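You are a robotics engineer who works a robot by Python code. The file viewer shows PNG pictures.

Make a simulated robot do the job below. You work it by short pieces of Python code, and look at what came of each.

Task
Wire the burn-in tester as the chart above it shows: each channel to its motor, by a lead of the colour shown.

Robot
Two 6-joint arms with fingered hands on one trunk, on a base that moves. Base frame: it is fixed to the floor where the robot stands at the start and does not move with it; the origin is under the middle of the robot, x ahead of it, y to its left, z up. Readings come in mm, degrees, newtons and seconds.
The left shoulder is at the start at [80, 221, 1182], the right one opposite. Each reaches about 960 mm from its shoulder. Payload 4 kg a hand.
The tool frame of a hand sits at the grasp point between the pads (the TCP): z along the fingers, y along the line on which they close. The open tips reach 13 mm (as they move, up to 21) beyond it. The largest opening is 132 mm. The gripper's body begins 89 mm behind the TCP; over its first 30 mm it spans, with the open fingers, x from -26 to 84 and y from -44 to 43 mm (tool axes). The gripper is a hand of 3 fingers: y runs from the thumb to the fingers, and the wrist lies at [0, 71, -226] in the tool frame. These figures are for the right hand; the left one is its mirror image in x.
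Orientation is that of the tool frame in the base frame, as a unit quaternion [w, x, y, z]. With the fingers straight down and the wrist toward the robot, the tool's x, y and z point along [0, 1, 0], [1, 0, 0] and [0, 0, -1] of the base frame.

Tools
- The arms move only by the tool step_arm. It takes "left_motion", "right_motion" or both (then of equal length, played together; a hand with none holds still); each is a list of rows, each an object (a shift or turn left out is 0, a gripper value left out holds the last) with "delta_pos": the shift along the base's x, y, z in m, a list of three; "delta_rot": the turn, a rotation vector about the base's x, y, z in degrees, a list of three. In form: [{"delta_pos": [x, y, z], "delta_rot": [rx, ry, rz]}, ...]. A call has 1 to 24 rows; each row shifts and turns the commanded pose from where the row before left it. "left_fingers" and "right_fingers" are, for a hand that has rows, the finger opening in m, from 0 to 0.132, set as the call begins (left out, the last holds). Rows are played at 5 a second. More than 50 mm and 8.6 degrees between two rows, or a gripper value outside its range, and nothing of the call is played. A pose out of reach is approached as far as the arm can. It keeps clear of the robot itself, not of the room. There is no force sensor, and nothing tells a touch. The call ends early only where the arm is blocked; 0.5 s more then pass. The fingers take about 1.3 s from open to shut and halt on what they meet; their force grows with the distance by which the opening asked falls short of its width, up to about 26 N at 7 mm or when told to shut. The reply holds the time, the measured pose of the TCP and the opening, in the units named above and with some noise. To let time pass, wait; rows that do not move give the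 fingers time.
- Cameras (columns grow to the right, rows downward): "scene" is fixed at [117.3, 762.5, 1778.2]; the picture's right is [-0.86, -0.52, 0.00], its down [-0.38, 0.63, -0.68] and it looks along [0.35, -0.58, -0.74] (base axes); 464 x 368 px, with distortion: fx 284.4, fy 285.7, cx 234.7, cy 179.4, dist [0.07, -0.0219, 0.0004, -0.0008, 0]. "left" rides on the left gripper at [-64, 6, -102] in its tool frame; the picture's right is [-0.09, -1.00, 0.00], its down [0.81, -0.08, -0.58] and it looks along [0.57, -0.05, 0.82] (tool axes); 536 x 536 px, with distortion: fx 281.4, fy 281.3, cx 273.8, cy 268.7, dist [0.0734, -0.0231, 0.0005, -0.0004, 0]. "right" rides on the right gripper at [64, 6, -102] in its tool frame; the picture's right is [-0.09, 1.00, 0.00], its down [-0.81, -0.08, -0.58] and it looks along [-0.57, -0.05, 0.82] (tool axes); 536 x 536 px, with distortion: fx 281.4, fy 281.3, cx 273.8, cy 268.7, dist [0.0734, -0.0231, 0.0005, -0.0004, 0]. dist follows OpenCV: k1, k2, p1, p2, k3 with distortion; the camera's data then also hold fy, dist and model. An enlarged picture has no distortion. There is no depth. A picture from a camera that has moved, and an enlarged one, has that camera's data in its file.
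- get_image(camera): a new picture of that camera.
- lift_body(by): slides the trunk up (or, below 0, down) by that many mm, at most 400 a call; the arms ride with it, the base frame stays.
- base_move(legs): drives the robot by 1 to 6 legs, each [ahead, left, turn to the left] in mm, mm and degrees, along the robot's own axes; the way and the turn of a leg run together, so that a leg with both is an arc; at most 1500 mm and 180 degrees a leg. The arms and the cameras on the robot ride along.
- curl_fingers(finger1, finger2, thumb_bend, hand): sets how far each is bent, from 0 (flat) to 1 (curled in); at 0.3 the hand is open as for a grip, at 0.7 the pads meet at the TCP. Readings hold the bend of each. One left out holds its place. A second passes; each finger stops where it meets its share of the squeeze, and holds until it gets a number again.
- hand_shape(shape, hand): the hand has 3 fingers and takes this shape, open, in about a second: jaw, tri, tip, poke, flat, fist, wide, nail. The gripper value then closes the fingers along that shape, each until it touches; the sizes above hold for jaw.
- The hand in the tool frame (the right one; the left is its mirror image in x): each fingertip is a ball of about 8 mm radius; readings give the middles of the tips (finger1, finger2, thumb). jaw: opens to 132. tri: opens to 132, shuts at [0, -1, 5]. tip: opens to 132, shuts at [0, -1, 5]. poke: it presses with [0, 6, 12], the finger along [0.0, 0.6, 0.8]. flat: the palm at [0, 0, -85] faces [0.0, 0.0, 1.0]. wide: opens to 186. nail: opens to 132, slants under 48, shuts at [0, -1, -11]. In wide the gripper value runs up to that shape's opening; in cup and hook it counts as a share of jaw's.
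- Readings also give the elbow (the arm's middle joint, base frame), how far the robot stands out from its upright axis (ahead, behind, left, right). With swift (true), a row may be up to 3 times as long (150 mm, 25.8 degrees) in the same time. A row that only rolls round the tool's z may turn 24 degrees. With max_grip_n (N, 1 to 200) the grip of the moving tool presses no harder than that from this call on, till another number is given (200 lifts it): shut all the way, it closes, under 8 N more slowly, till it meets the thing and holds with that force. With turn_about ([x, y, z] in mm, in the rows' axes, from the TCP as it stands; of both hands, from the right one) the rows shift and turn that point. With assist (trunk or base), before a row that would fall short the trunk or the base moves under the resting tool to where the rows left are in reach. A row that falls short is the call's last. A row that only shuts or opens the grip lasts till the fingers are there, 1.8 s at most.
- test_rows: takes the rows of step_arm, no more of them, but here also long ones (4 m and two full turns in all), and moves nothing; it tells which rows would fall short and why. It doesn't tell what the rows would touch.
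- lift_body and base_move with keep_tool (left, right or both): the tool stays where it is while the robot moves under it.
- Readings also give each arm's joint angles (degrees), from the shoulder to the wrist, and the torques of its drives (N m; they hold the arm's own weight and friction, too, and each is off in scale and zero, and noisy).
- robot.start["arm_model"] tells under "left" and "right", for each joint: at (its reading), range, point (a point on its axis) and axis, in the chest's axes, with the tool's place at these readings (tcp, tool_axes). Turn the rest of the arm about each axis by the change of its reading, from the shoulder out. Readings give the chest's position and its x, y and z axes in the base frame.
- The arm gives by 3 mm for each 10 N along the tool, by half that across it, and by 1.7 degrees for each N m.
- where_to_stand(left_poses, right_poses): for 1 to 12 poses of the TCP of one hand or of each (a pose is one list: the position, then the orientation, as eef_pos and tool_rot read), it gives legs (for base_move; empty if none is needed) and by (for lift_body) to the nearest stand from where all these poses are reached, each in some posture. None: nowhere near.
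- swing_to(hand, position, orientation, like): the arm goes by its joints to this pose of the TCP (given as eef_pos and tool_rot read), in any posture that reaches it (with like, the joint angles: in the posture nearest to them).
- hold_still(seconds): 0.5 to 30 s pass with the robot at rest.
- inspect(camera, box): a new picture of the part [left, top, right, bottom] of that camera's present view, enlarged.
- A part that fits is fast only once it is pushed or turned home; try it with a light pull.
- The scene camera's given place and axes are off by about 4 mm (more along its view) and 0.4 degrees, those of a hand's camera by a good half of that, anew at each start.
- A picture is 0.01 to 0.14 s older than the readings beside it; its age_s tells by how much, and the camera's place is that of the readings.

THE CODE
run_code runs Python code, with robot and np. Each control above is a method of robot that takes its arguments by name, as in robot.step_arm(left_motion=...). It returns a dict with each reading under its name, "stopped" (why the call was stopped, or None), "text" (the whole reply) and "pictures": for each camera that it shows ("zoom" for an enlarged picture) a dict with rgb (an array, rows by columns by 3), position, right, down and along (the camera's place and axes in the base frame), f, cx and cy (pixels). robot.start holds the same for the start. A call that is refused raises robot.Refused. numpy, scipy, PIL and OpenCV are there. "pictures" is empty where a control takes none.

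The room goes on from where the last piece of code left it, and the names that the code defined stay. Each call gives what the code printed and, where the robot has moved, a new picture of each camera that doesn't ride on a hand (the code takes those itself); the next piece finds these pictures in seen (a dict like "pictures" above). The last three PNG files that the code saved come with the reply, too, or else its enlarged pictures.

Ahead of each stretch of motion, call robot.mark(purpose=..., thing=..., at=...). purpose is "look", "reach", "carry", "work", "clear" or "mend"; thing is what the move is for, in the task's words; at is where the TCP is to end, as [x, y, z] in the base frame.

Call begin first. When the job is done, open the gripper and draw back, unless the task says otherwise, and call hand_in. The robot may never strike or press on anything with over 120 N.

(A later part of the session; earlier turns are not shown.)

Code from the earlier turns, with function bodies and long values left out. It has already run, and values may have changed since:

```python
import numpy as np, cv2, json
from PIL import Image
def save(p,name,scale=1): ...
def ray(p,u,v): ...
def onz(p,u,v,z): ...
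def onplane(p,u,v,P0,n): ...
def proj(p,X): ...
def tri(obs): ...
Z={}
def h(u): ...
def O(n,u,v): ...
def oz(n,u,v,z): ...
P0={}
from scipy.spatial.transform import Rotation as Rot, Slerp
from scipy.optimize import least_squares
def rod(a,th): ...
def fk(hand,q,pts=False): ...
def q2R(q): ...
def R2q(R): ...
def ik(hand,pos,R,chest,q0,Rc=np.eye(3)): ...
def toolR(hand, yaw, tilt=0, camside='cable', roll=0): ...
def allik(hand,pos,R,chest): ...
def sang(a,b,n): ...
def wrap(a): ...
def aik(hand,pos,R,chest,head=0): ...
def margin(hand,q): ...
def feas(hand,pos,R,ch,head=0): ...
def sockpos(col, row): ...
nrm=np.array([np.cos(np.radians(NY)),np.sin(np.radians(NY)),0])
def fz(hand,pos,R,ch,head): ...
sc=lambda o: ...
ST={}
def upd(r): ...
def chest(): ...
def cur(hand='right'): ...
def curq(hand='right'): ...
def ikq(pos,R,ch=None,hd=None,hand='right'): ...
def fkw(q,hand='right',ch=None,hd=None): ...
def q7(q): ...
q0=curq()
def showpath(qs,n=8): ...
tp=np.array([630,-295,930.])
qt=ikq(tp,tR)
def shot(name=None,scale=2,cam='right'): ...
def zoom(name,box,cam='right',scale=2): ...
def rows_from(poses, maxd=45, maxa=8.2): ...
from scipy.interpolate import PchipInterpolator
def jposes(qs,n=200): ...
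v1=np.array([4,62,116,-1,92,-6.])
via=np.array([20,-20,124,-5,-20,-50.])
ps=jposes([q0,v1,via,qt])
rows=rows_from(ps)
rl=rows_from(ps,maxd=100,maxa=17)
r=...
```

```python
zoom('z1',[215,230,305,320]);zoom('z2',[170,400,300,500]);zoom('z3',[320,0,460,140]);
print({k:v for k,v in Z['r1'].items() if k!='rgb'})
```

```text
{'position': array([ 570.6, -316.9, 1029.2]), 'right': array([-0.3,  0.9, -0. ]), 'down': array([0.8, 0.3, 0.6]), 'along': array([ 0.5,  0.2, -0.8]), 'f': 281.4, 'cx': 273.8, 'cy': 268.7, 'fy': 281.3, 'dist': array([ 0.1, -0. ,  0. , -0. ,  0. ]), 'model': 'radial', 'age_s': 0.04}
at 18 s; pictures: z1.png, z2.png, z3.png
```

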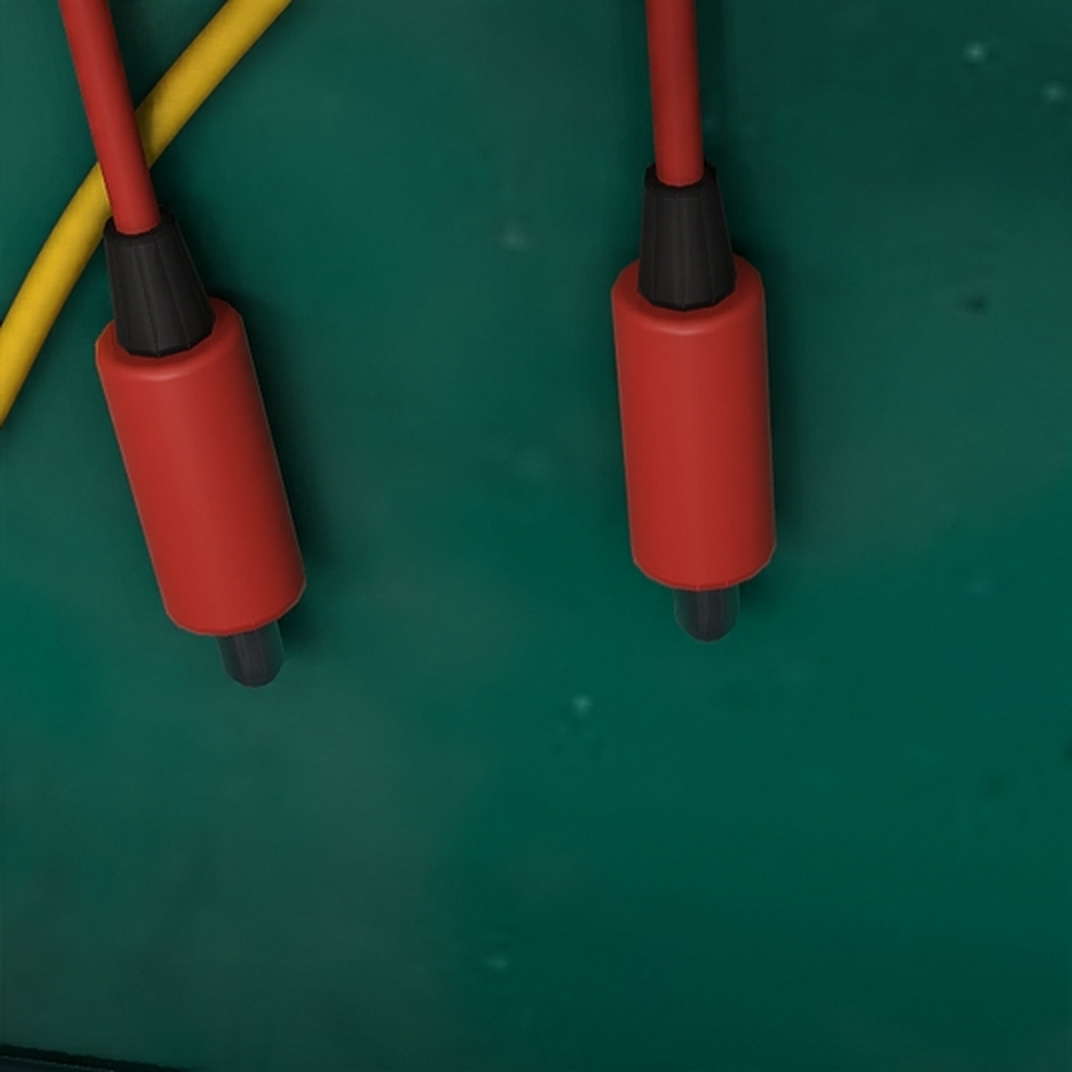

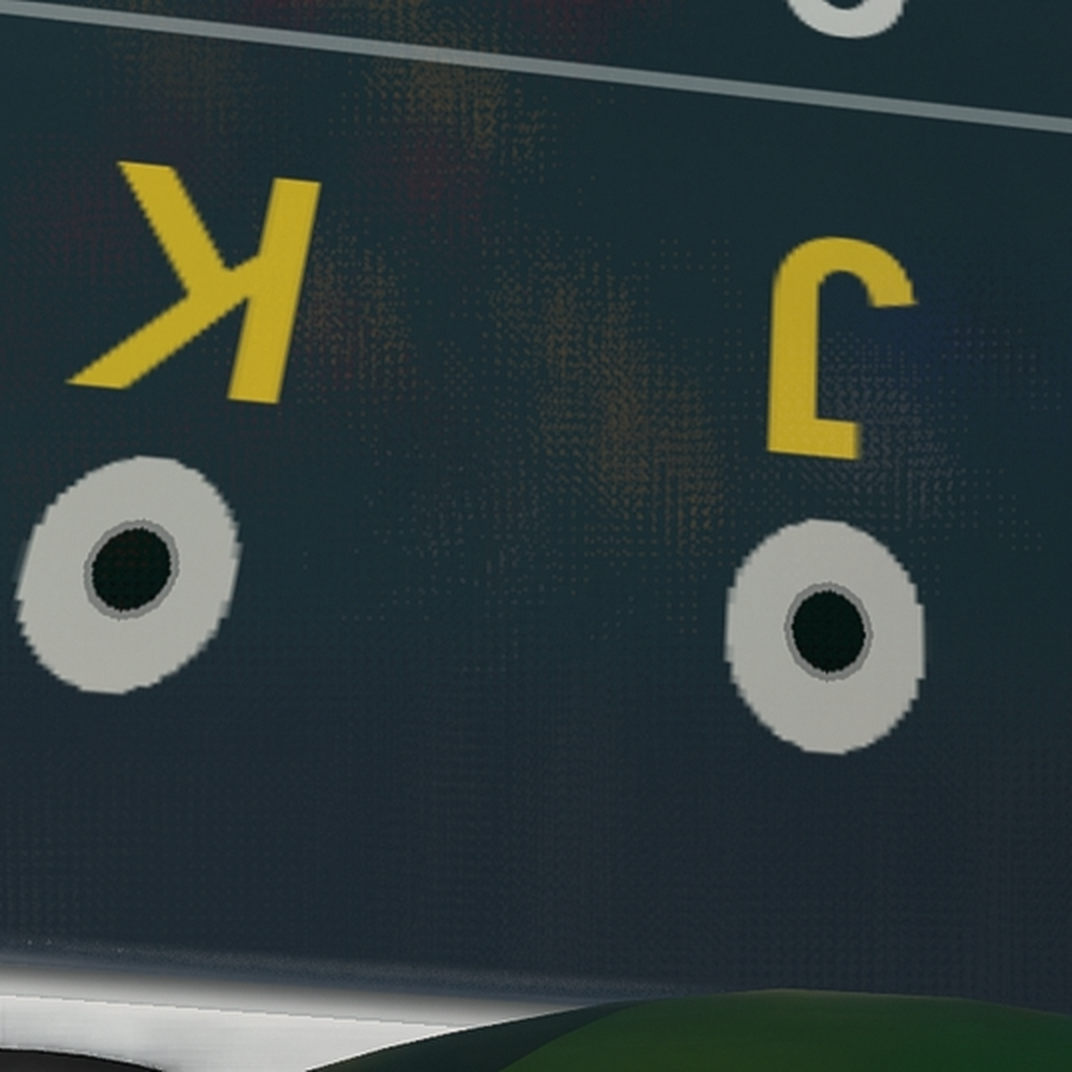

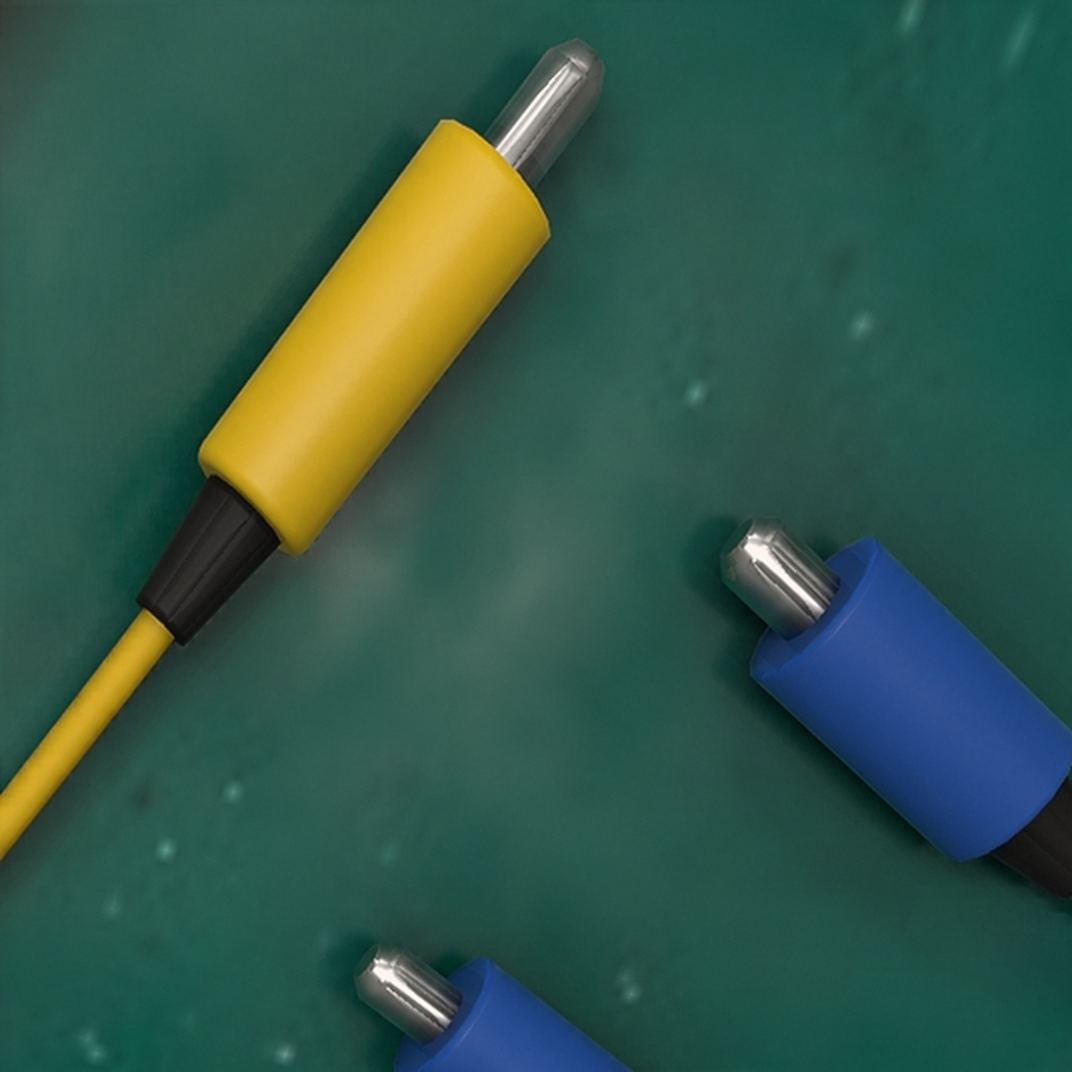

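```python
np.set_printoptions(precision=2,suppress=True,linewidth=160)
def warp(p,c,ex,ey,half,res):
    nx=int(2*half[0]/res);ny=int(2*half[1]/res)
    gx=(np.arange(nx)-(nx-1)/2)*res;gy=(np.arange(ny)-(ny-1)/2)*res
    X=np.array(c)+gx[None,:,None]*np.array(ex)+gy[:,None,None]*np.array(ey)
    uv=proj(p,X.reshape(-1,3)).reshape(ny,nx,2).astype(np.float32)
    return cv2.remap(p['rgb'],uv[...,0],uv[...,1],cv2.INTER_LINEAR),gx,gy
UP=np.array([0,0,1.]);along=np.cross(nrm,UP)  # toward higher column
def ring(p,c,half=18):
    im,gx,gy=warp(p,c,along,-UP,(half,half),0.1)
    g=im.astype(float);w=g.min(2);thr=(np.percentile(w,97)+np.percentile(w,30))/2
    m=(w>thr).astype(np.uint8)
    cs,hi=cv2.findContours(m,cv2.RETR_CCOMP,cv2.CHAIN_APPROX_NONE);best=None
    for cn in cs:
        if len(cn)<200: continue
        pts=np.stack([gx[cn[:,0,0]],gy[cn[:,0,1]]],1)
        rng=np.random.default_rng(0)
        for it in range(60):
            s=pts[rng.choice(len(pts),3,replace=False)]
            try: sol=np.linalg.solve(np.c_[2*s,np.ones(3)],(s**2).sum(1))
            except: continue
            rr=np.sqrt(max(sol[2]+sol[0]**2+sol[1]**2,0))
            if not 8.5<rr<11: continue
            inl=np.abs(np.linalg.norm(pts-sol[:2],axis=1)-rr)<0.35
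            if best is None or inl.sum()>len(best): best=pts[inl]
    if best is None or len(best)<200: return None
    sol=np.linalg.lstsq(np.c_[2*best,np.ones(len(best))],(best**2).sum(1),rcond=None)[0]
    rr=np.sqrt(sol[2]+sol[0]**2+sol[1]**2)
    X=np.array(c)+sol[0]*along-sol[1]*UP
    return X,rr,len(best)
def boxaround(p,X,rad):
    uv=proj(p,X)[0];d=np.linalg.norm(np.array(X)-p['position']);r_=max(45,rad*p['f']/d*1.15)
    r_=min(r_,260)
    cx=np.clip(uv[0],r_,536-r_);cy=np.clip(uv[1],r_,536-r_)
    return [cx-r_,cy-r_,cx+r_,cy+r_]
SOBS=[]
def see_sockets(lst,base=None,store=True):
    if base is None: base=shot()
    out={}
    for c,rw in lst:
        X=sockpos(c,rw);uv=proj(base,X)[0]
        if not(10<uv[0]<526 and 10<uv[1]<526): continue
        p=zoom(None,boxaround(base,X,20));r_=ring(p,X)
        if r_ is None: print('socket',c,rw,'not seen');continue
        o,d=ray(p,*proj(p,r_[0])[0])
        out[c,rw]=r_[0];dd=r_[0]-X
        print('socket',c,rw,'off along %.2f up %.2f  r %.2f n %d'%(dd@along,dd[2],r_[1],r_[2]))
        if store and r_[2]>350: SOBS.append(dict(k=(c,rw),o=o,d=d,R=np.stack([base['right'],base['down'],base['along']],1),t=ST['time'],r=r_[1],dist=np.linalg.norm(r_[0]-o)))
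    return out
see_sockets([(c,rw) for c in (7,8,9,10) for rw in (0,1)]);
ims=[]
for k in ('R3a','R3b'):
    a=np.array([np.cos(np.radians(P0[k]['yaw'])),np.sin(np.radians(P0[k]['yaw'])),0])
    ims.append(warp(Z['z1'],P0[k]['c'],a,np.cross(a,UP),(35,15),0.07)[0])
k='Y3a';a=np.array([np.cos(np.radians(P0[k]['yaw'])),np.sin(np.radians(P0[k]['yaw'])),0])
ims.append(warp(Z['z3'],P0[k]['c'],a,np.cross(a,UP),(35,15),0.07)[0])
Image.fromarray(np.vstack(ims)).save('w.png')
```

```text
socket 7 0 off along 2.31 up 4.88  r 8.94 n 541
socket 7 1 not seen
socket 8 0 off along 1.16 up 5.17  r 8.90 n 538
socket 8 1 off along 1.10 up 2.91  r 9.00 n 548
socket 9 0 off along -0.19 up 5.40  r 8.88 n 538
socket 9 1 off along -0.22 up 3.04  r 8.98 n 545
socket 10 0 off along -1.72 up 5.69  r 8.86 n 535
socket 10 1 off along -1.73 up 3.19  r 8.97 n 542
at 18 s; pictures: w.png
```

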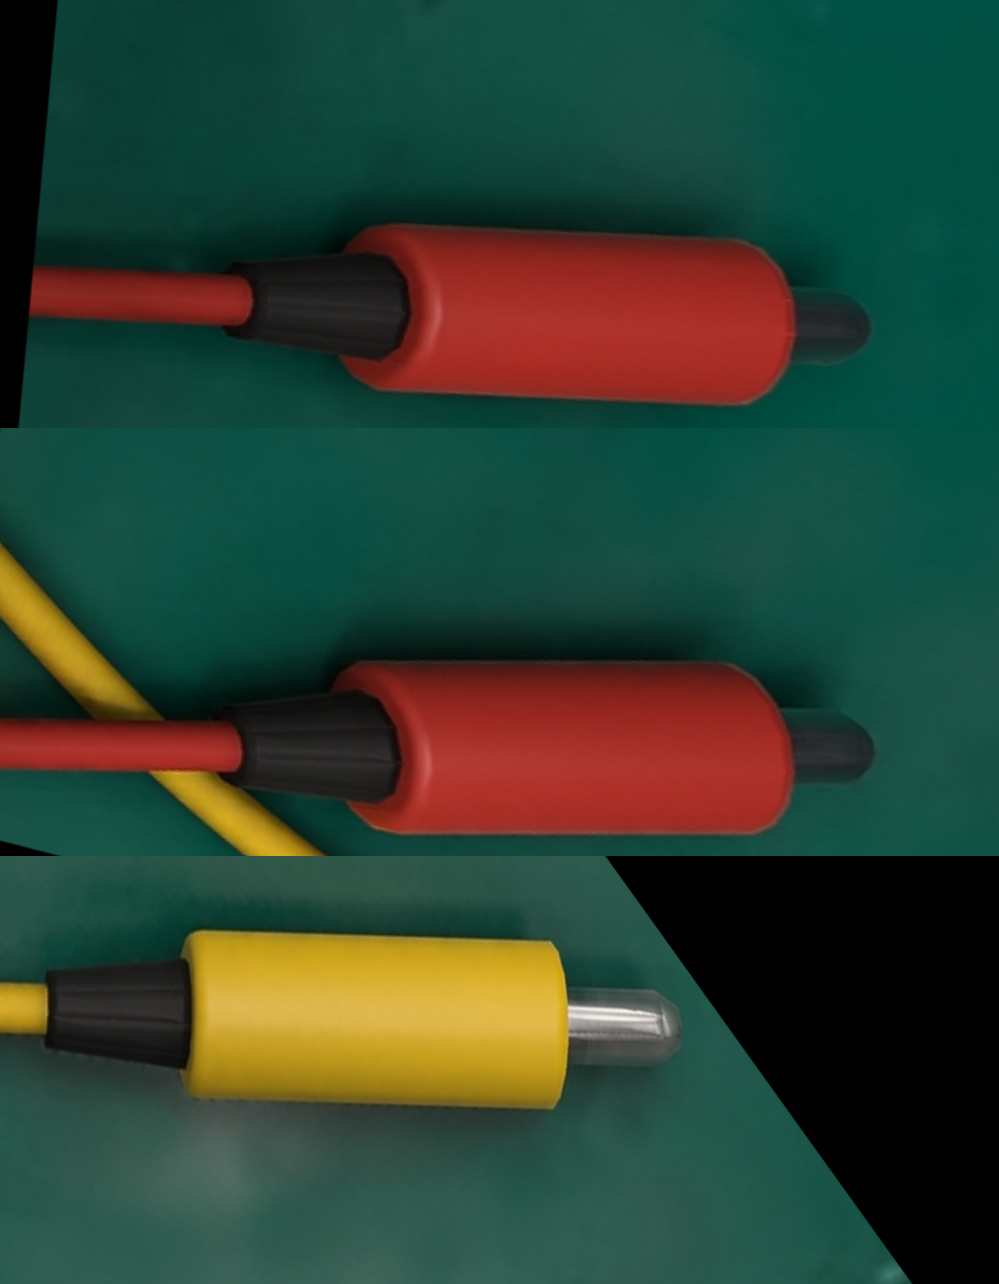

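```python
BL,BR,PIN=26.0,6.0,9.0
def cscore(rgb,colr):
    f=rgb.astype(np.float32);r,g,b=f[...,0],f[...,1],f[...,2];s=r+g+b+30
    if colr=='R': return (r-np.maximum(g,b)*1.25)/s-0.06
    if colr=='Y': return np.minimum((np.minimum(r,g*1.15)-b*1.3)/s-0.07,(g-0.55*r)/s)
    if colr=='B': return np.minimum((b-np.maximum(r,g*1.0)*1.3)/s-0.035,(b-45)/300)
def frame(a):
    a=a/np.linalg.norm(a);u=np.cross(a,UP if abs(a[2])<.9 else [1.,0,0]);u/=np.linalg.norm(u);return a,u,np.cross(u,a)
TH=np.linspace(0,2*np.pi,48,endpoint=False)
def circ(c,a,s,r):
    a,u,v=frame(a);return c+a*s+r*(np.cos(TH)[:,None]*u+np.sin(TH)[:,None]*v)
def hull(p,c,a):
    X=np.vstack([circ(c,a,BL/2,BR-.05),circ(c,a,-BL/2+.8,BR-.05),circ(c,a,-BL/2,BR-.9)]);uv=proj(p,X)
    return uv[cv2.convexHull(uv.astype(np.float32),returnPoints=False)[:,0]]
def sdist(H,pts):
    e=np.roll(H,-1,0)-H;L=np.linalg.norm(e,axis=1);ok=L>1e-6;nn=np.stack([e[:,1],-e[:,0]],1)[ok]/L[ok,None];H=H[ok]
    nn*=np.sign(((H-H.mean(0))*nn).sum(1))[:,None]
    return (pts@nn.T-(H*nn).sum(1)).max(1)
def ax(yaw,pit=0):
    y,t=np.radians([yaw,pit]);return np.array([np.cos(y)*np.cos(t),np.sin(y)*np.cos(t),np.sin(t)])
def yp(a): return np.degrees(np.arctan2(a[1],a[0])),np.degrees(np.arcsin(a[2]/np.linalg.norm(a)))
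def fit_plug(p,colr,c0,a0,flat=True,free_z=False,name=None,recentre=True):
    c0=np.array(c0,float);sc=np.linalg.norm(c0-p['position'])/p['f']  # mm per px
    S=cv2.GaussianBlur(cscore(p['rgb'],colr),(0,0),0.7)
    m=(S>0).astype(np.uint8);k=max(3,int(4.6/sc))|1
    mo=cv2.morphologyEx(m,cv2.MORPH_OPEN,cv2.getStructuringElement(cv2.MORPH_ELLIPSE,(k,k)))
    nl,lab,stt,cen=cv2.connectedComponentsWithStats(mo)
    if nl<2: print('no plug seen');return None
    uv0=proj(p,c0)[0];i=1+np.argmin([np.linalg.norm(cen[j]-uv0)+(1e4 if stt[j,4]*sc*sc<60 else 0) for j in range(1,nl)])
    mm=m*cv2.dilate((lab==i).astype(np.uint8),np.ones((k//2|1,k//2|1),np.uint8))
    cn=max(cv2.findContours(mm,cv2.RETR_EXTERNAL,cv2.CHAIN_APPROX_NONE)[0],key=len)[:,0].astype(float)
    cn=cn[(cn.min(1)>1)&(cn[:,0]<m.shape[1]-2)&(cn[:,1]<m.shape[0]-2)][::2]
    if recentre:
        o,d=ray(p,*cen[i]);c0=o+d*((c0[2]-o[2])/d[2] if flat else np.linalg.norm(c0-o))
    y0,t0=yp(a0)
    def unpack(x):
        if flat: return c0+np.array([x[0],x[1],x[3] if free_z else 0]),ax(y0+x[2])
        return c0+x[:3],ax(y0+x[3],t0+x[4])
    def f(x):
        d=(sdist(hull(p,*unpack(x)),cn)+0.5)*sc;return d
    x=np.zeros((4 if free_z else 3) if flat else 5)
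    for cs in (1.5,0.6,0.25,0.12):
        def g(x):
            d=f(x);w=np.where(d<0,cs*np.sqrt(np.arctan((d/cs)**2))*-1,cs*2*np.sqrt(np.log1p((d/cs/2)**2)))
            return np.r_[w,x*0.01]
        x=least_squares(g,x,diff_step=None,x_scale=1,method='trf',jac='2-point').x if False else least_squares(lambda y:g(y-100),x+100,diff_step=1e-4).x-100
    c,a=unpack(x);d=f(x);inl=np.abs(d)<0.25
    out=dict(c=c,a=a,inl=inl.mean(),rms=np.sqrt((d[inl]**2).mean()),n=int(inl.sum()))
    if name: draw_plug(p,c,a,name,cn)
    return out
def draw_plug(p,c,a,name,cn=None,extra=None):
    im=cv2.resize(p['rgb'],None,fx=2,fy=2,interpolation=cv2.INTER_CUBIC)
    def pl(uv,colr): cv2.polylines(im,[np.round((uv*2+.5)*8).astype(np.int32)],True,colr,1,cv2.LINE_AA,3)
    pl(hull(p,c,a),(255,255,255));pl(proj(p,circ(c,a,BL/2+PIN-1.5,2.6)),(0,255,255));pl(proj(p,circ(c,a,BL/2+PIN,1.2)),(0,255,255));pl(proj(p,circ(c,a,-BL/2-10,2.7)),(255,0,255))
    if cn is not None:
        for q in cn: im[int(q[1]*2),int(q[0]*2)]=(0,255,0)
    if extra:
        for X in extra: pl(proj(p,X),(255,128,0))
    Image.fromarray(im).save(name+'.png')
for k in ('R3a','R3b'):
  for fz_ in (False,True):
    o=fit_plug(Z['z1'],'R',[*P0[k]['c'][:2],811],ax(P0[k]['yaw']),free_z=fz_,name='f'+k if not fz_ else None);print(k,o['c'],yp(o['a']),o['inl'],o['rms'])
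```

```text
R3a [ 712.24 -270.96  811.  ] (np.float64(21.72049550899801), np.float64(0.0)) 0.5048076923076923 0.08964662855600354
R3a [ 717.27 -269.47  804.12] (np.float64(21.513657294461748), np.float64(0.0)) 0.8221153846153846 0.06935085847358917
R3b [ 729.24 -306.69  811.  ] (np.float64(26.121099220258362), np.float64(0.0)) 0.4807692307692308 0.07173096198652168
R3b [ 734.82 -306.29  804.14] (np.float64(26.02042421716421), np.float64(0.0)) 0.8365384615384616 0.06600349662329102
at 18 s; pictures: fR3a.png, fR3b.png
```

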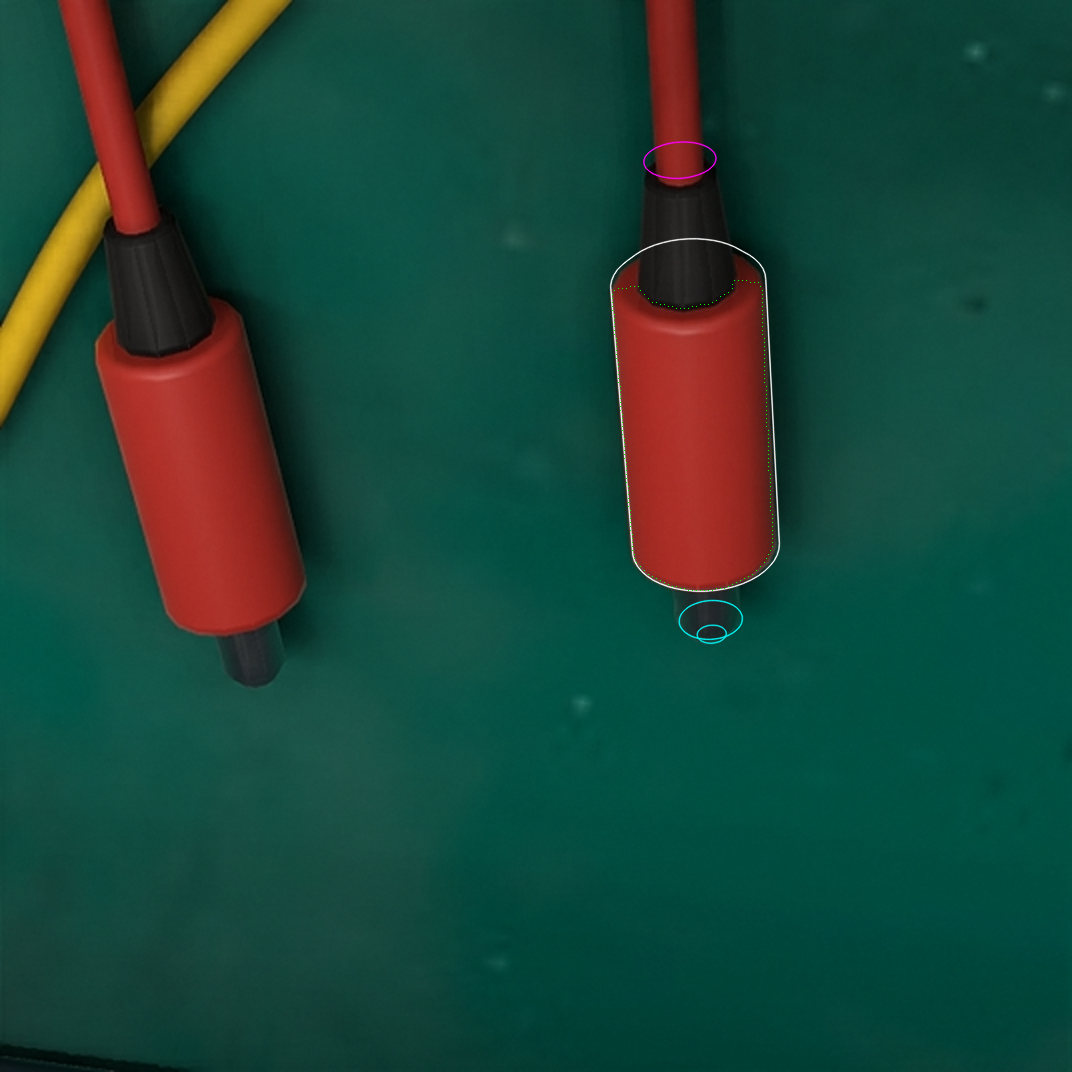

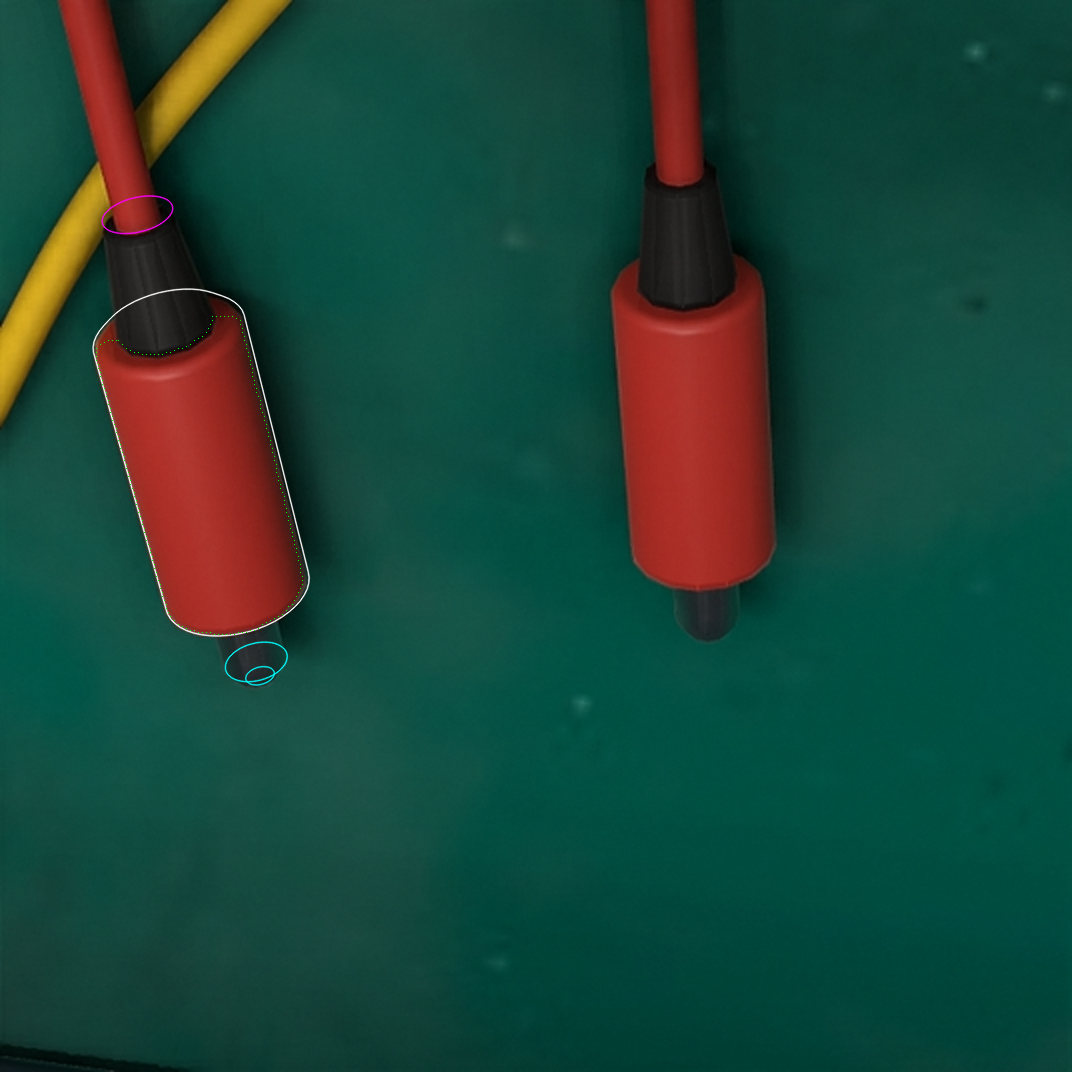

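```python
def cposes(wps,start=None,n=120):
    p,R=cur() if start is None else start
    W=[(p,R)]+[(np.array(a,float),b) for a,b in wps]
    d=[0]
    for (a,Ra),(b,Rb) in zip(W[:-1],W[1:]): d.append(d[-1]+max(np.linalg.norm(b-a),5*np.degrees(Rot.from_matrix(Rb@Ra.T).magnitude()),1e-3))
    t=np.linspace(0,d[-1],n);P=PchipInterpolator(d,np.array([w[0] for w in W]))(t) if len(W)>2 else np.linspace(W[0][0],W[1][0],n)
    Rs=Slerp(d,Rot.from_matrix([w[1] for w in W]))(t).as_matrix()
    return list(zip(P,Rs))
def play(rows,fingers=None,grip=None):
    for i in range(0,len(rows),24):
        kw=dict(right_motion=rows[i:i+24])
        if fingers is not None and i==0: kw['right_fingers']=fingers/1000
        if grip is not None and i==0: kw['max_grip_n']=grip
        r=upd(robot.step_arm(**kw))
        if r['stopped']: break
    return r
def go(wps,fingers=None,grip=None,maxd=40,maxa=8.2):
    r=play(rows_from(cposes(wps),maxd,maxa),fingers,grip)
    p,R=cur();print('t %.1f at'%r['time'],p,'err',p-np.array(wps[-1][0]),'rot %.2f'%np.degrees(Rot.from_matrix(R@wps[-1][1].T).magnitude()),'w',ST['right_gripper_width'])
    return r
robot.mark(purpose='reach',thing='red lead for channel 6',at=[708,-273,810])
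r=go([([706,-274,862],toolR('right',21.6,0))],fingers=26,maxd=20)
print(ST['right_fingertips'],ST['right_bend'])
b=shot('r2');see_sockets([(c,rw) for c in (7,8,9,10) for rw in (0,1)],b)
p=zoom('z4',boxaround(b,[715,-270,806],30))
for fz_ in (False,True):
    o=fit_plug(p,'R',[715,-270,806],ax(22),free_z=fz_);print(o['c'],yp(o['a']),o['inl'],o['rms'])
s=robot.get_image(camera='scene')['pictures']['scene'];uv=proj(s,cur()[0]+[0,0,30])[0];zoom('s1',[uv[0]-38,uv[1]-30,uv[0]+38,uv[1]+30],'scene');
```

```text
t 20.4 at [ 708.6 -274.9  861.1] err [ 2.6 -0.9 -0.9] rot 0.37 w 28.7
[[11.6, 22.2, -10.9], [-11.9, 21.9, -11.1], [0.1, -22.9, -12.2]] [0.67, 0.67, 0.48]
socket 7 0 not seen
socket 8 0 off along 2.61 up 5.76  r 8.81 n 533
socket 9 0 off along 0.67 up 5.98  r 8.79 n 535
socket 10 0 off along -1.50 up 6.23  r 8.78 n 535
[ 715.8  -270.81  806.  ] (np.float64(21.367714016990035), np.float64(0.0)) 0.8367346938775511 0.08033285889411526
[ 715.12 -271.04  807.33] (np.float64(21.383271613916122), np.float64(0.0)) 0.8435374149659864 0.06960483877441694
at 20 s; pictures: scene, r2.png, z4.png, s1.png
```

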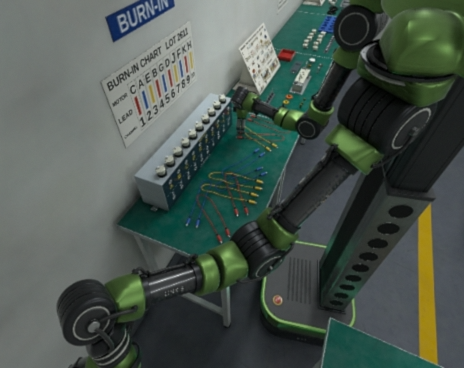

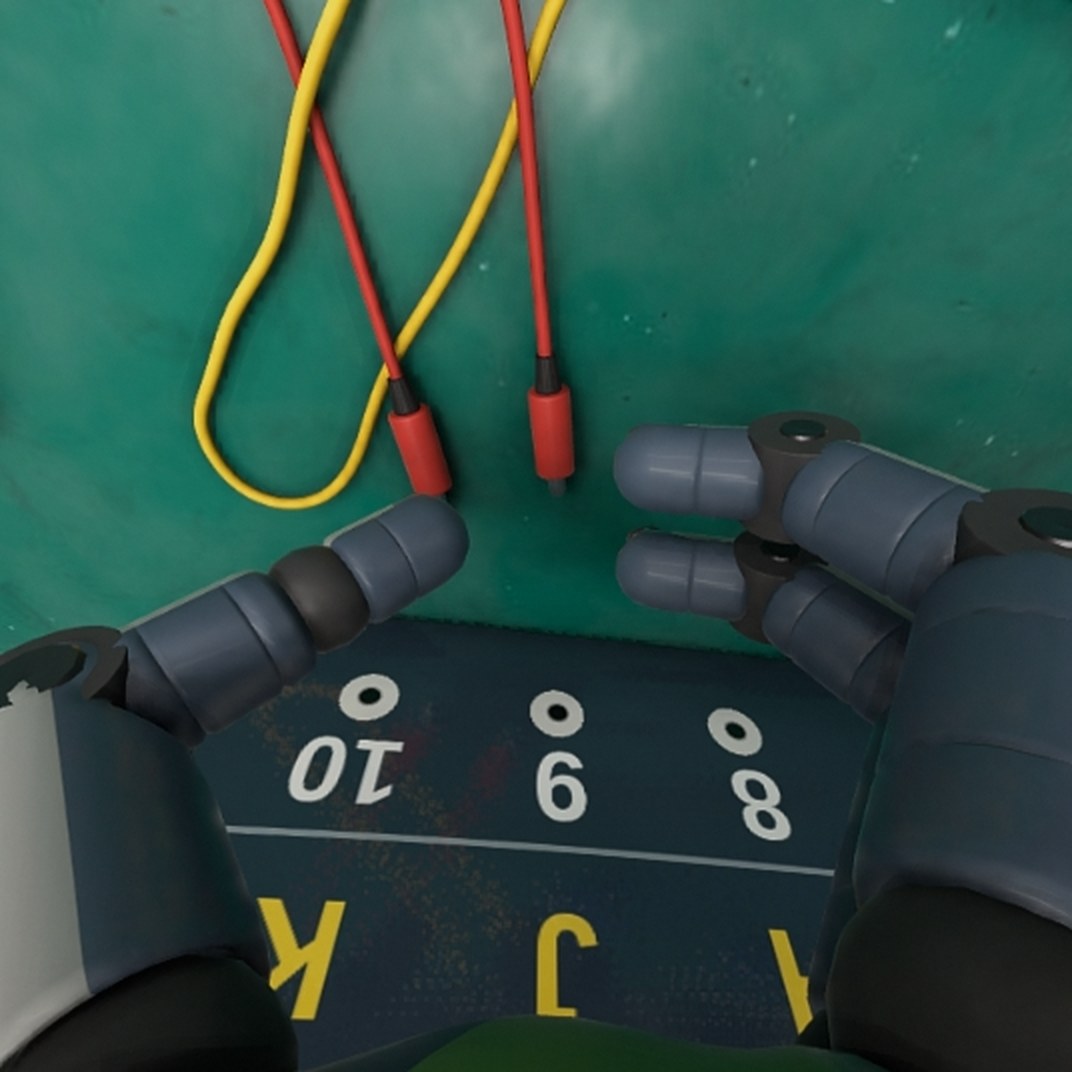

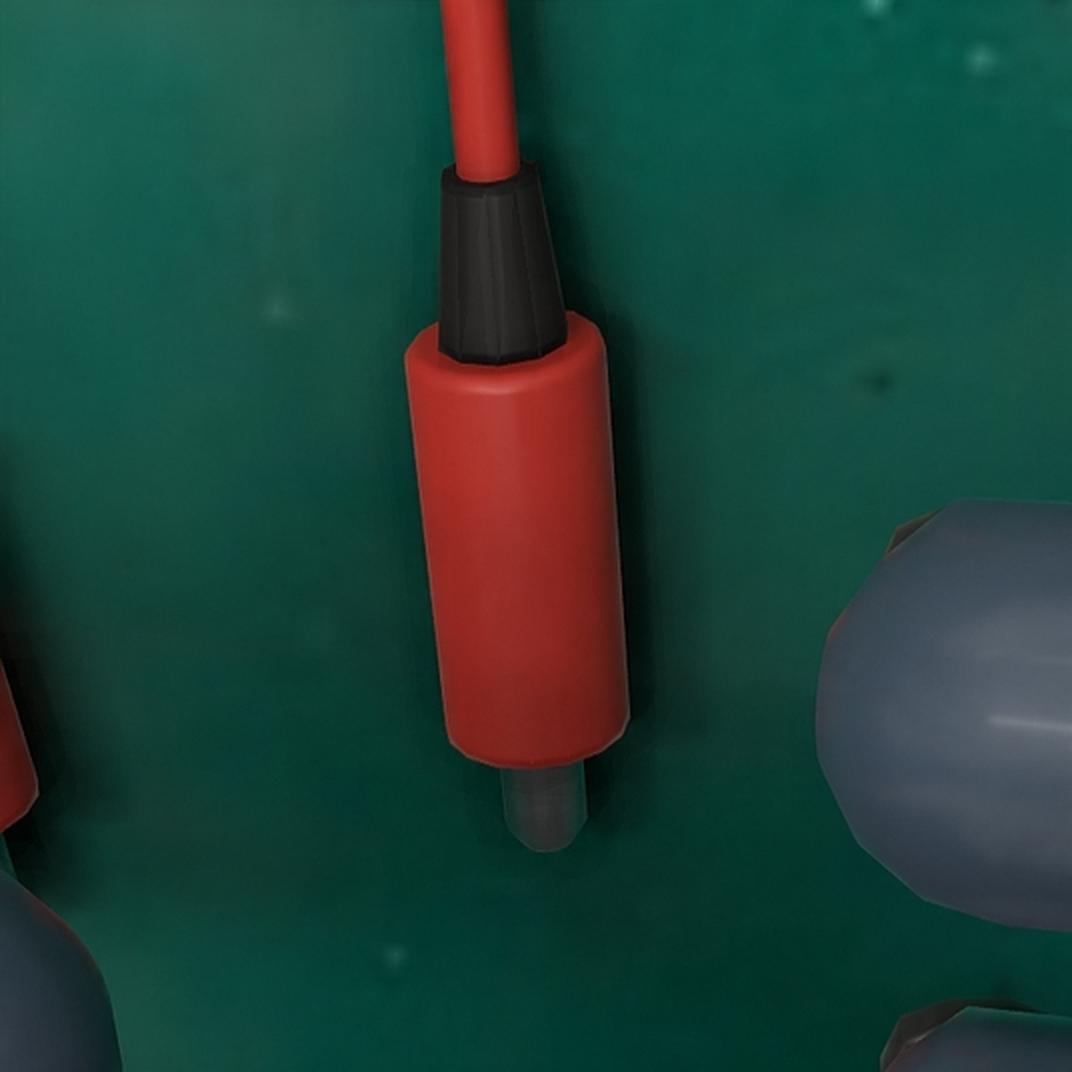

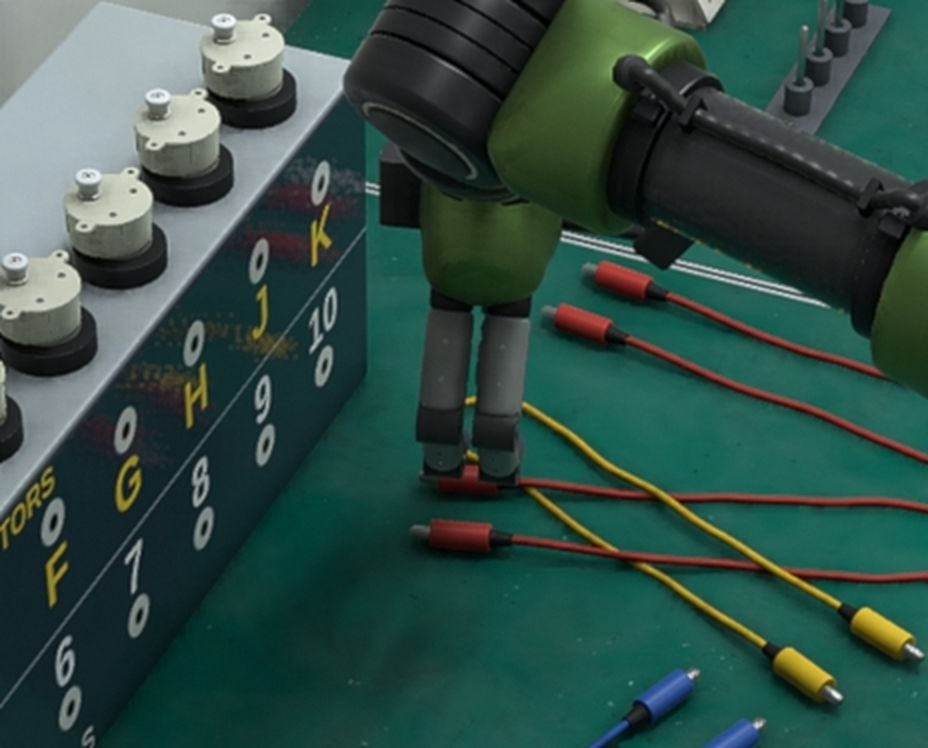

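```python
r=upd(robot.hand_shape(shape='tip',hand='right'));print(ST['right_fingertips'],ST['right_bend'])
r=go([([706,-274,845],toolR('right',21.4,0))],fingers=26,maxd=4)
print(ST['right_fingertips'],ST['right_bend'])
b=shot('r2');see_sockets([(c,rw) for c in (7,8,9,10) for rw in (0,1)],b)
p=zoom(None,boxaround(b,[715,-270,806],30))
for fz_ in (False,True):
    o=fit_plug(p,'R',[715,-270,806],ax(22),free_z=fz_);print(o['c'],yp(o['a']),o['inl'],o['rms'])
s=robot.get_image(camera='scene')['pictures']['scene'];uv=proj(s,cur()[0]+[0,0,70])[0];zoom('s1',[uv[0]-38,uv[1]-30,uv[0]+38,uv[1]+30],'scene');
```

```text
[[12.4, 72.2, 5.8], [-13.0, 72.1, 5.0], [-0.1, -74.6, 3.5]] [0.31, 0.31, 0.3]
t 23.1 at [ 704.7 -273.2  845.6] err [-1.3  0.8  0.6] rot 0.41 w 33.1
[[11.6, 23.1, 3.8], [-12.4, 23.0, 4.0], [-0.3, -23.3, 3.0]] [0.61, 0.61, 0.6]
socket 7 0 not seen
socket 8 0 off along 0.84 up 4.71  r 8.77 n 533
socket 9 0 off along -1.33 up 4.86  r 8.76 n 532
socket 10 0 off along -3.71 up 5.01  r 8.74 n 529
[ 715.75 -268.84  806.  ] (np.float64(21.57497642079781), np.float64(0.0)) 0.8434163701067615 0.08153968272420895
[ 715.64 -268.87  806.19] (np.float64(21.596388735434658), np.float64(0.0)) 0.8362989323843416 0.07966067076958197
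at 23 s; pictures: scene, r2.png, s1.png
```

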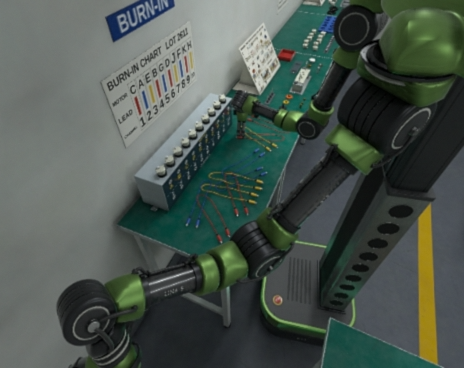

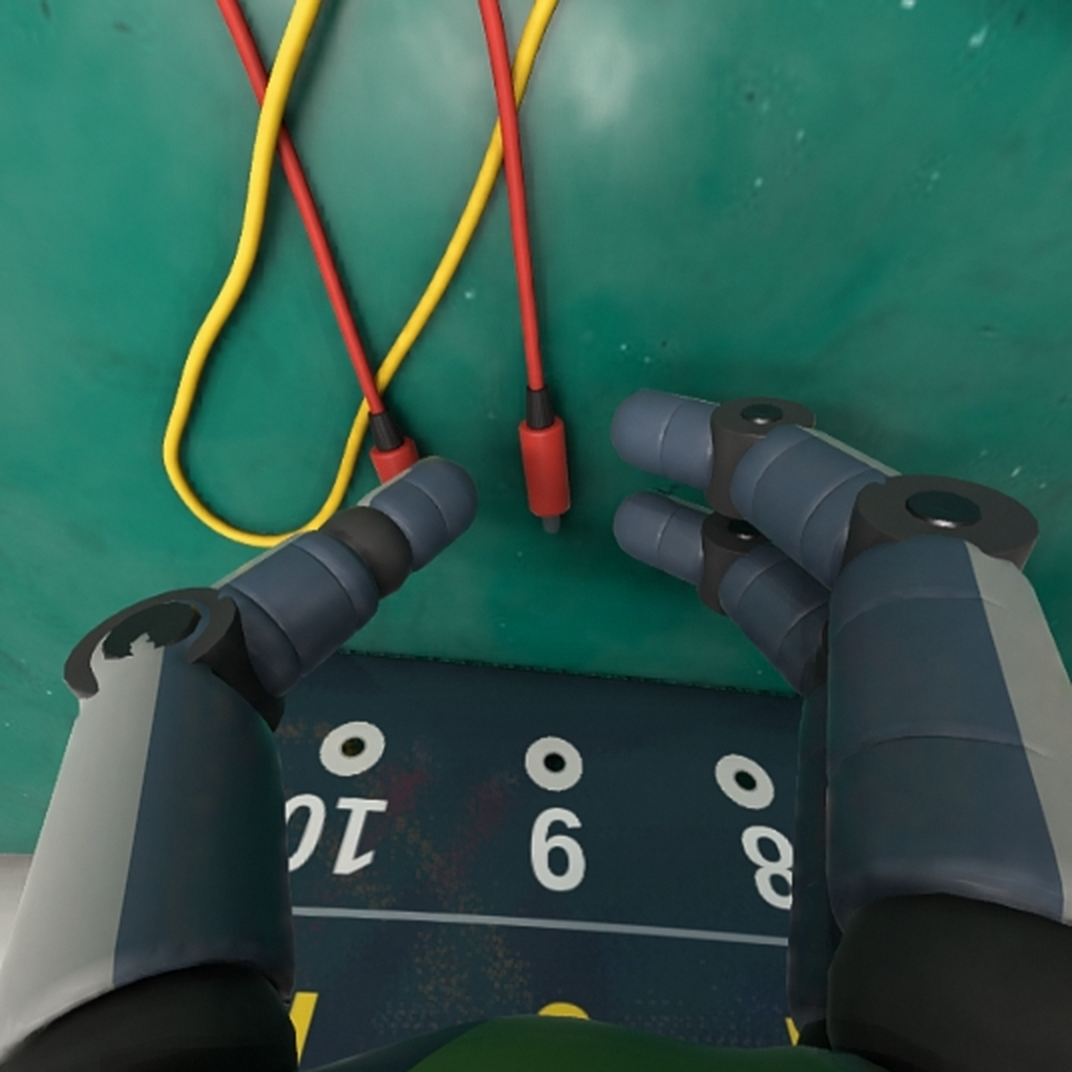

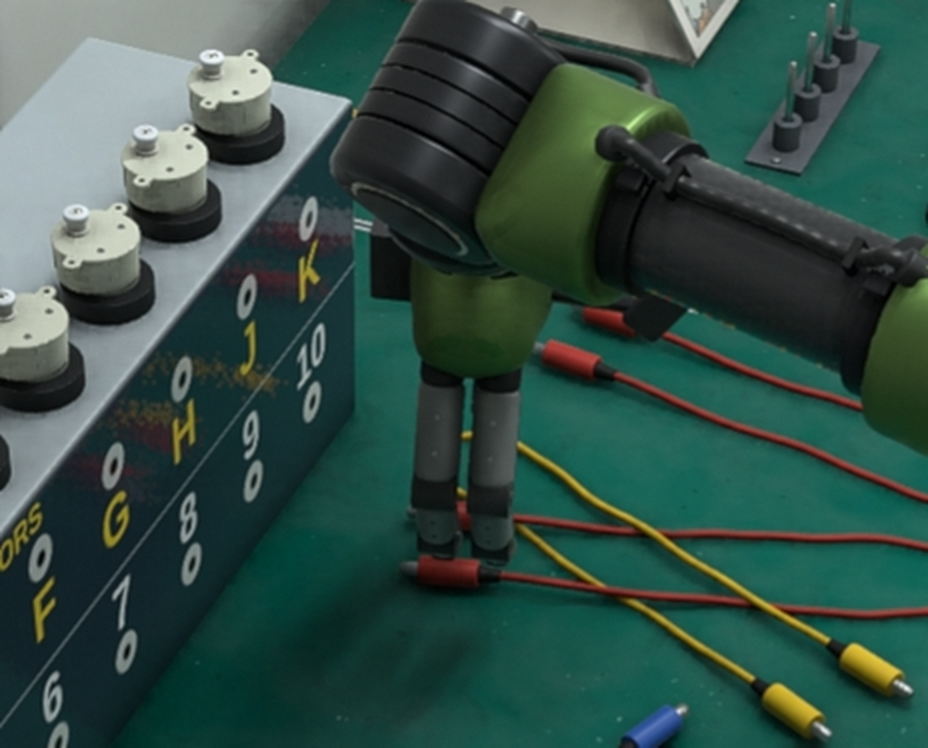

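```python
rs=[robot.get_image(camera='right') for i in range(8)]
print(rs[0].keys())
C=np.array([r['pictures']['right']['position'] for r in rs]);print(C.mean(0),C.std(0));print(np.array([r['pictures']['right']['along'] for r in rs]).std(0)*57.3)
p,R=cur();print(R.T@(C.mean(0)-p))
b=shot('r2')
def intool(pic,u,v,axis,val):
    p,R=cur();X=onplane(pic,h(u),h(v),p+R[:,axis]*val,R[:,axis]);return R.T@(X-p)
print('f1 distal',intool(b,762,412,0,22),'mid',intool(b,942,508,0,25),'thumb distal',intool(b,362,550,0,0),'thumb mid',intool(b,150,630,0,12))
for y in (0,20,40):
    print(y,[intool(Z['s1'],u,v,1,y) for u,v in ((371,298),(410,300),(371,237),(372,222))])
```

```text
dict_keys(['stopped', 'text', 'taken', 'pictures'])
[ 644.2 -288.7  948. ] [0. 0. 0.]
[0. 0. 0.]
[  62.58    7.75 -102.03]
f1 distal [ 22.    39.61 -12.38] mid [ 25.    47.44 -48.35] thumb distal [ -0.   -34.98 -12.13] thumb mid [ 12.   -51.54 -44.61]
0 [array([-37.78,  -0.  , -99.91]), array([ -21.61,   -0.  , -100.77]), array([ -37.53,   -0.  , -129.05]), array([ -37.07,   -0.  , -136.12])]
20 [array([ -34.13,   20.  , -113.93]), array([ -18.23,   20.  , -114.78]), array([ -33.88,   20.  , -142.58]), array([ -33.42,   20.  , -149.53])]
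40 [array([ -30.47,   40.  , -127.96]), array([ -14.84,   40.  , -128.79]), array([ -30.23,   40.  , -156.11]), array([ -29.77,   40.  , -162.94])]
at 23 s; pictures: r2.png
```

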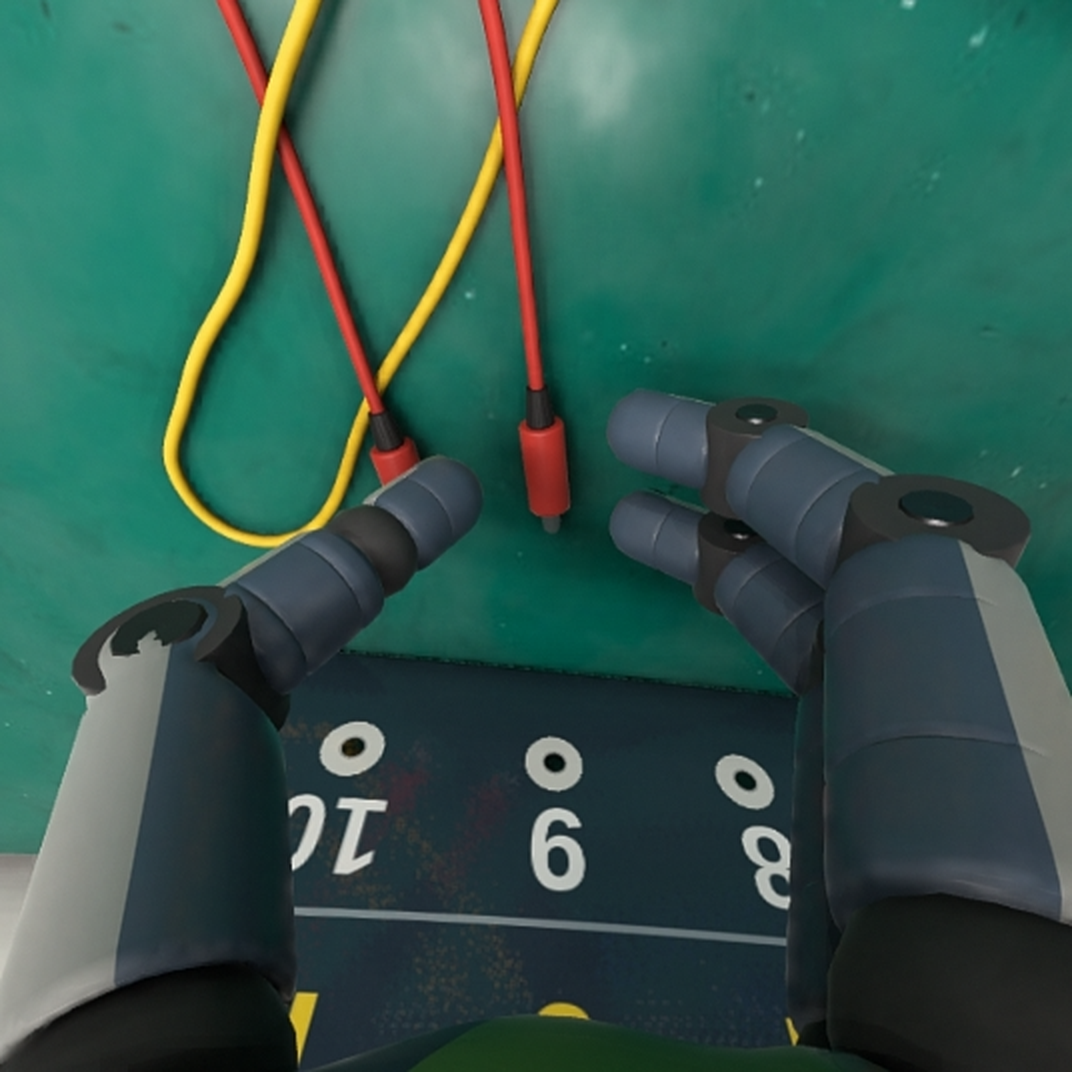

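```python
ZT=800.
TILT=6.;BACK=7.5
def grasp_pose(c,yaw,hgt=0,tilt=None,back=None):
    tilt=TILT if tilt is None else tilt;back=BACK if back is None else back
    R=toolR('right',yaw,tilt);M=np.array([c[0],c[1],ZT+8+12*np.sin(np.radians(abs(tilt)))+hgt])-back*ax(yaw)
    return M-R@np.array([0,-0.3,4.5]),R
gp,gR=grasp_pose([715.7,-269],21.6,5)
robot.mark(purpose='reach',thing='red lead for channel 6',at=gp.tolist())
r=go([(gp,gR)],fingers=23,maxd=10)
print(ST['right_fingertips'],ST['right_joint torques'])
b=shot('r2')
p=zoom('z4',[200,160,350,310])
for fz_ in (False,True):
    o=fit_plug(p,'R',[715,-270,806],ax(22),free_z=fz_);print(o['c'],yp(o['a']),o['inl'],o['rms'])
def camtool():
    p,R=cur();return R.T@(b['position']-p)
print(camtool())
def draw_tips(p,name):
    im=cv2.resize(p['rgb'],None,fx=2,fy=2,interpolation=cv2.INTER_CUBIC);P,R=cur()
    for t in ST['right_fingertips']:
        X=P+R@np.array(t);uv=proj(p,circ(X,X-p['position'],0,8));cv2.polylines(im,[np.round((uv*2+.5)*8).astype(np.int32)],True,(255,255,0),1,cv2.LINE_AA,3)
    Image.fromarray(im).save(name+'.png')
draw_tips(p,'z4')
```

```text
t 24.3 at [ 707.3 -270.6  819.7] err [-0.88  1.06  0.97] rot 0.37 w 22.9
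[[12.2, 18.0, 5.6], [-11.3, 19.6, 5.7], [0.6, -22.0, 4.5]] [0.81, 10.2, -0.28, 7.19, -0.41, 0.14, -0.15]
[ 714.84 -271.41  806.  ] (np.float64(20.65926180367491), np.float64(0.0)) 0.6345381526104418 0.11120433270766333
[ 716.76 -270.76  803.72] (np.float64(21.184779726470722), np.float64(0.0)) 0.7590361445783133 0.09257783651641105
[  63.06    4.64 -100.59]
at 24 s; pictures: scene, r2.png, z4.png
```

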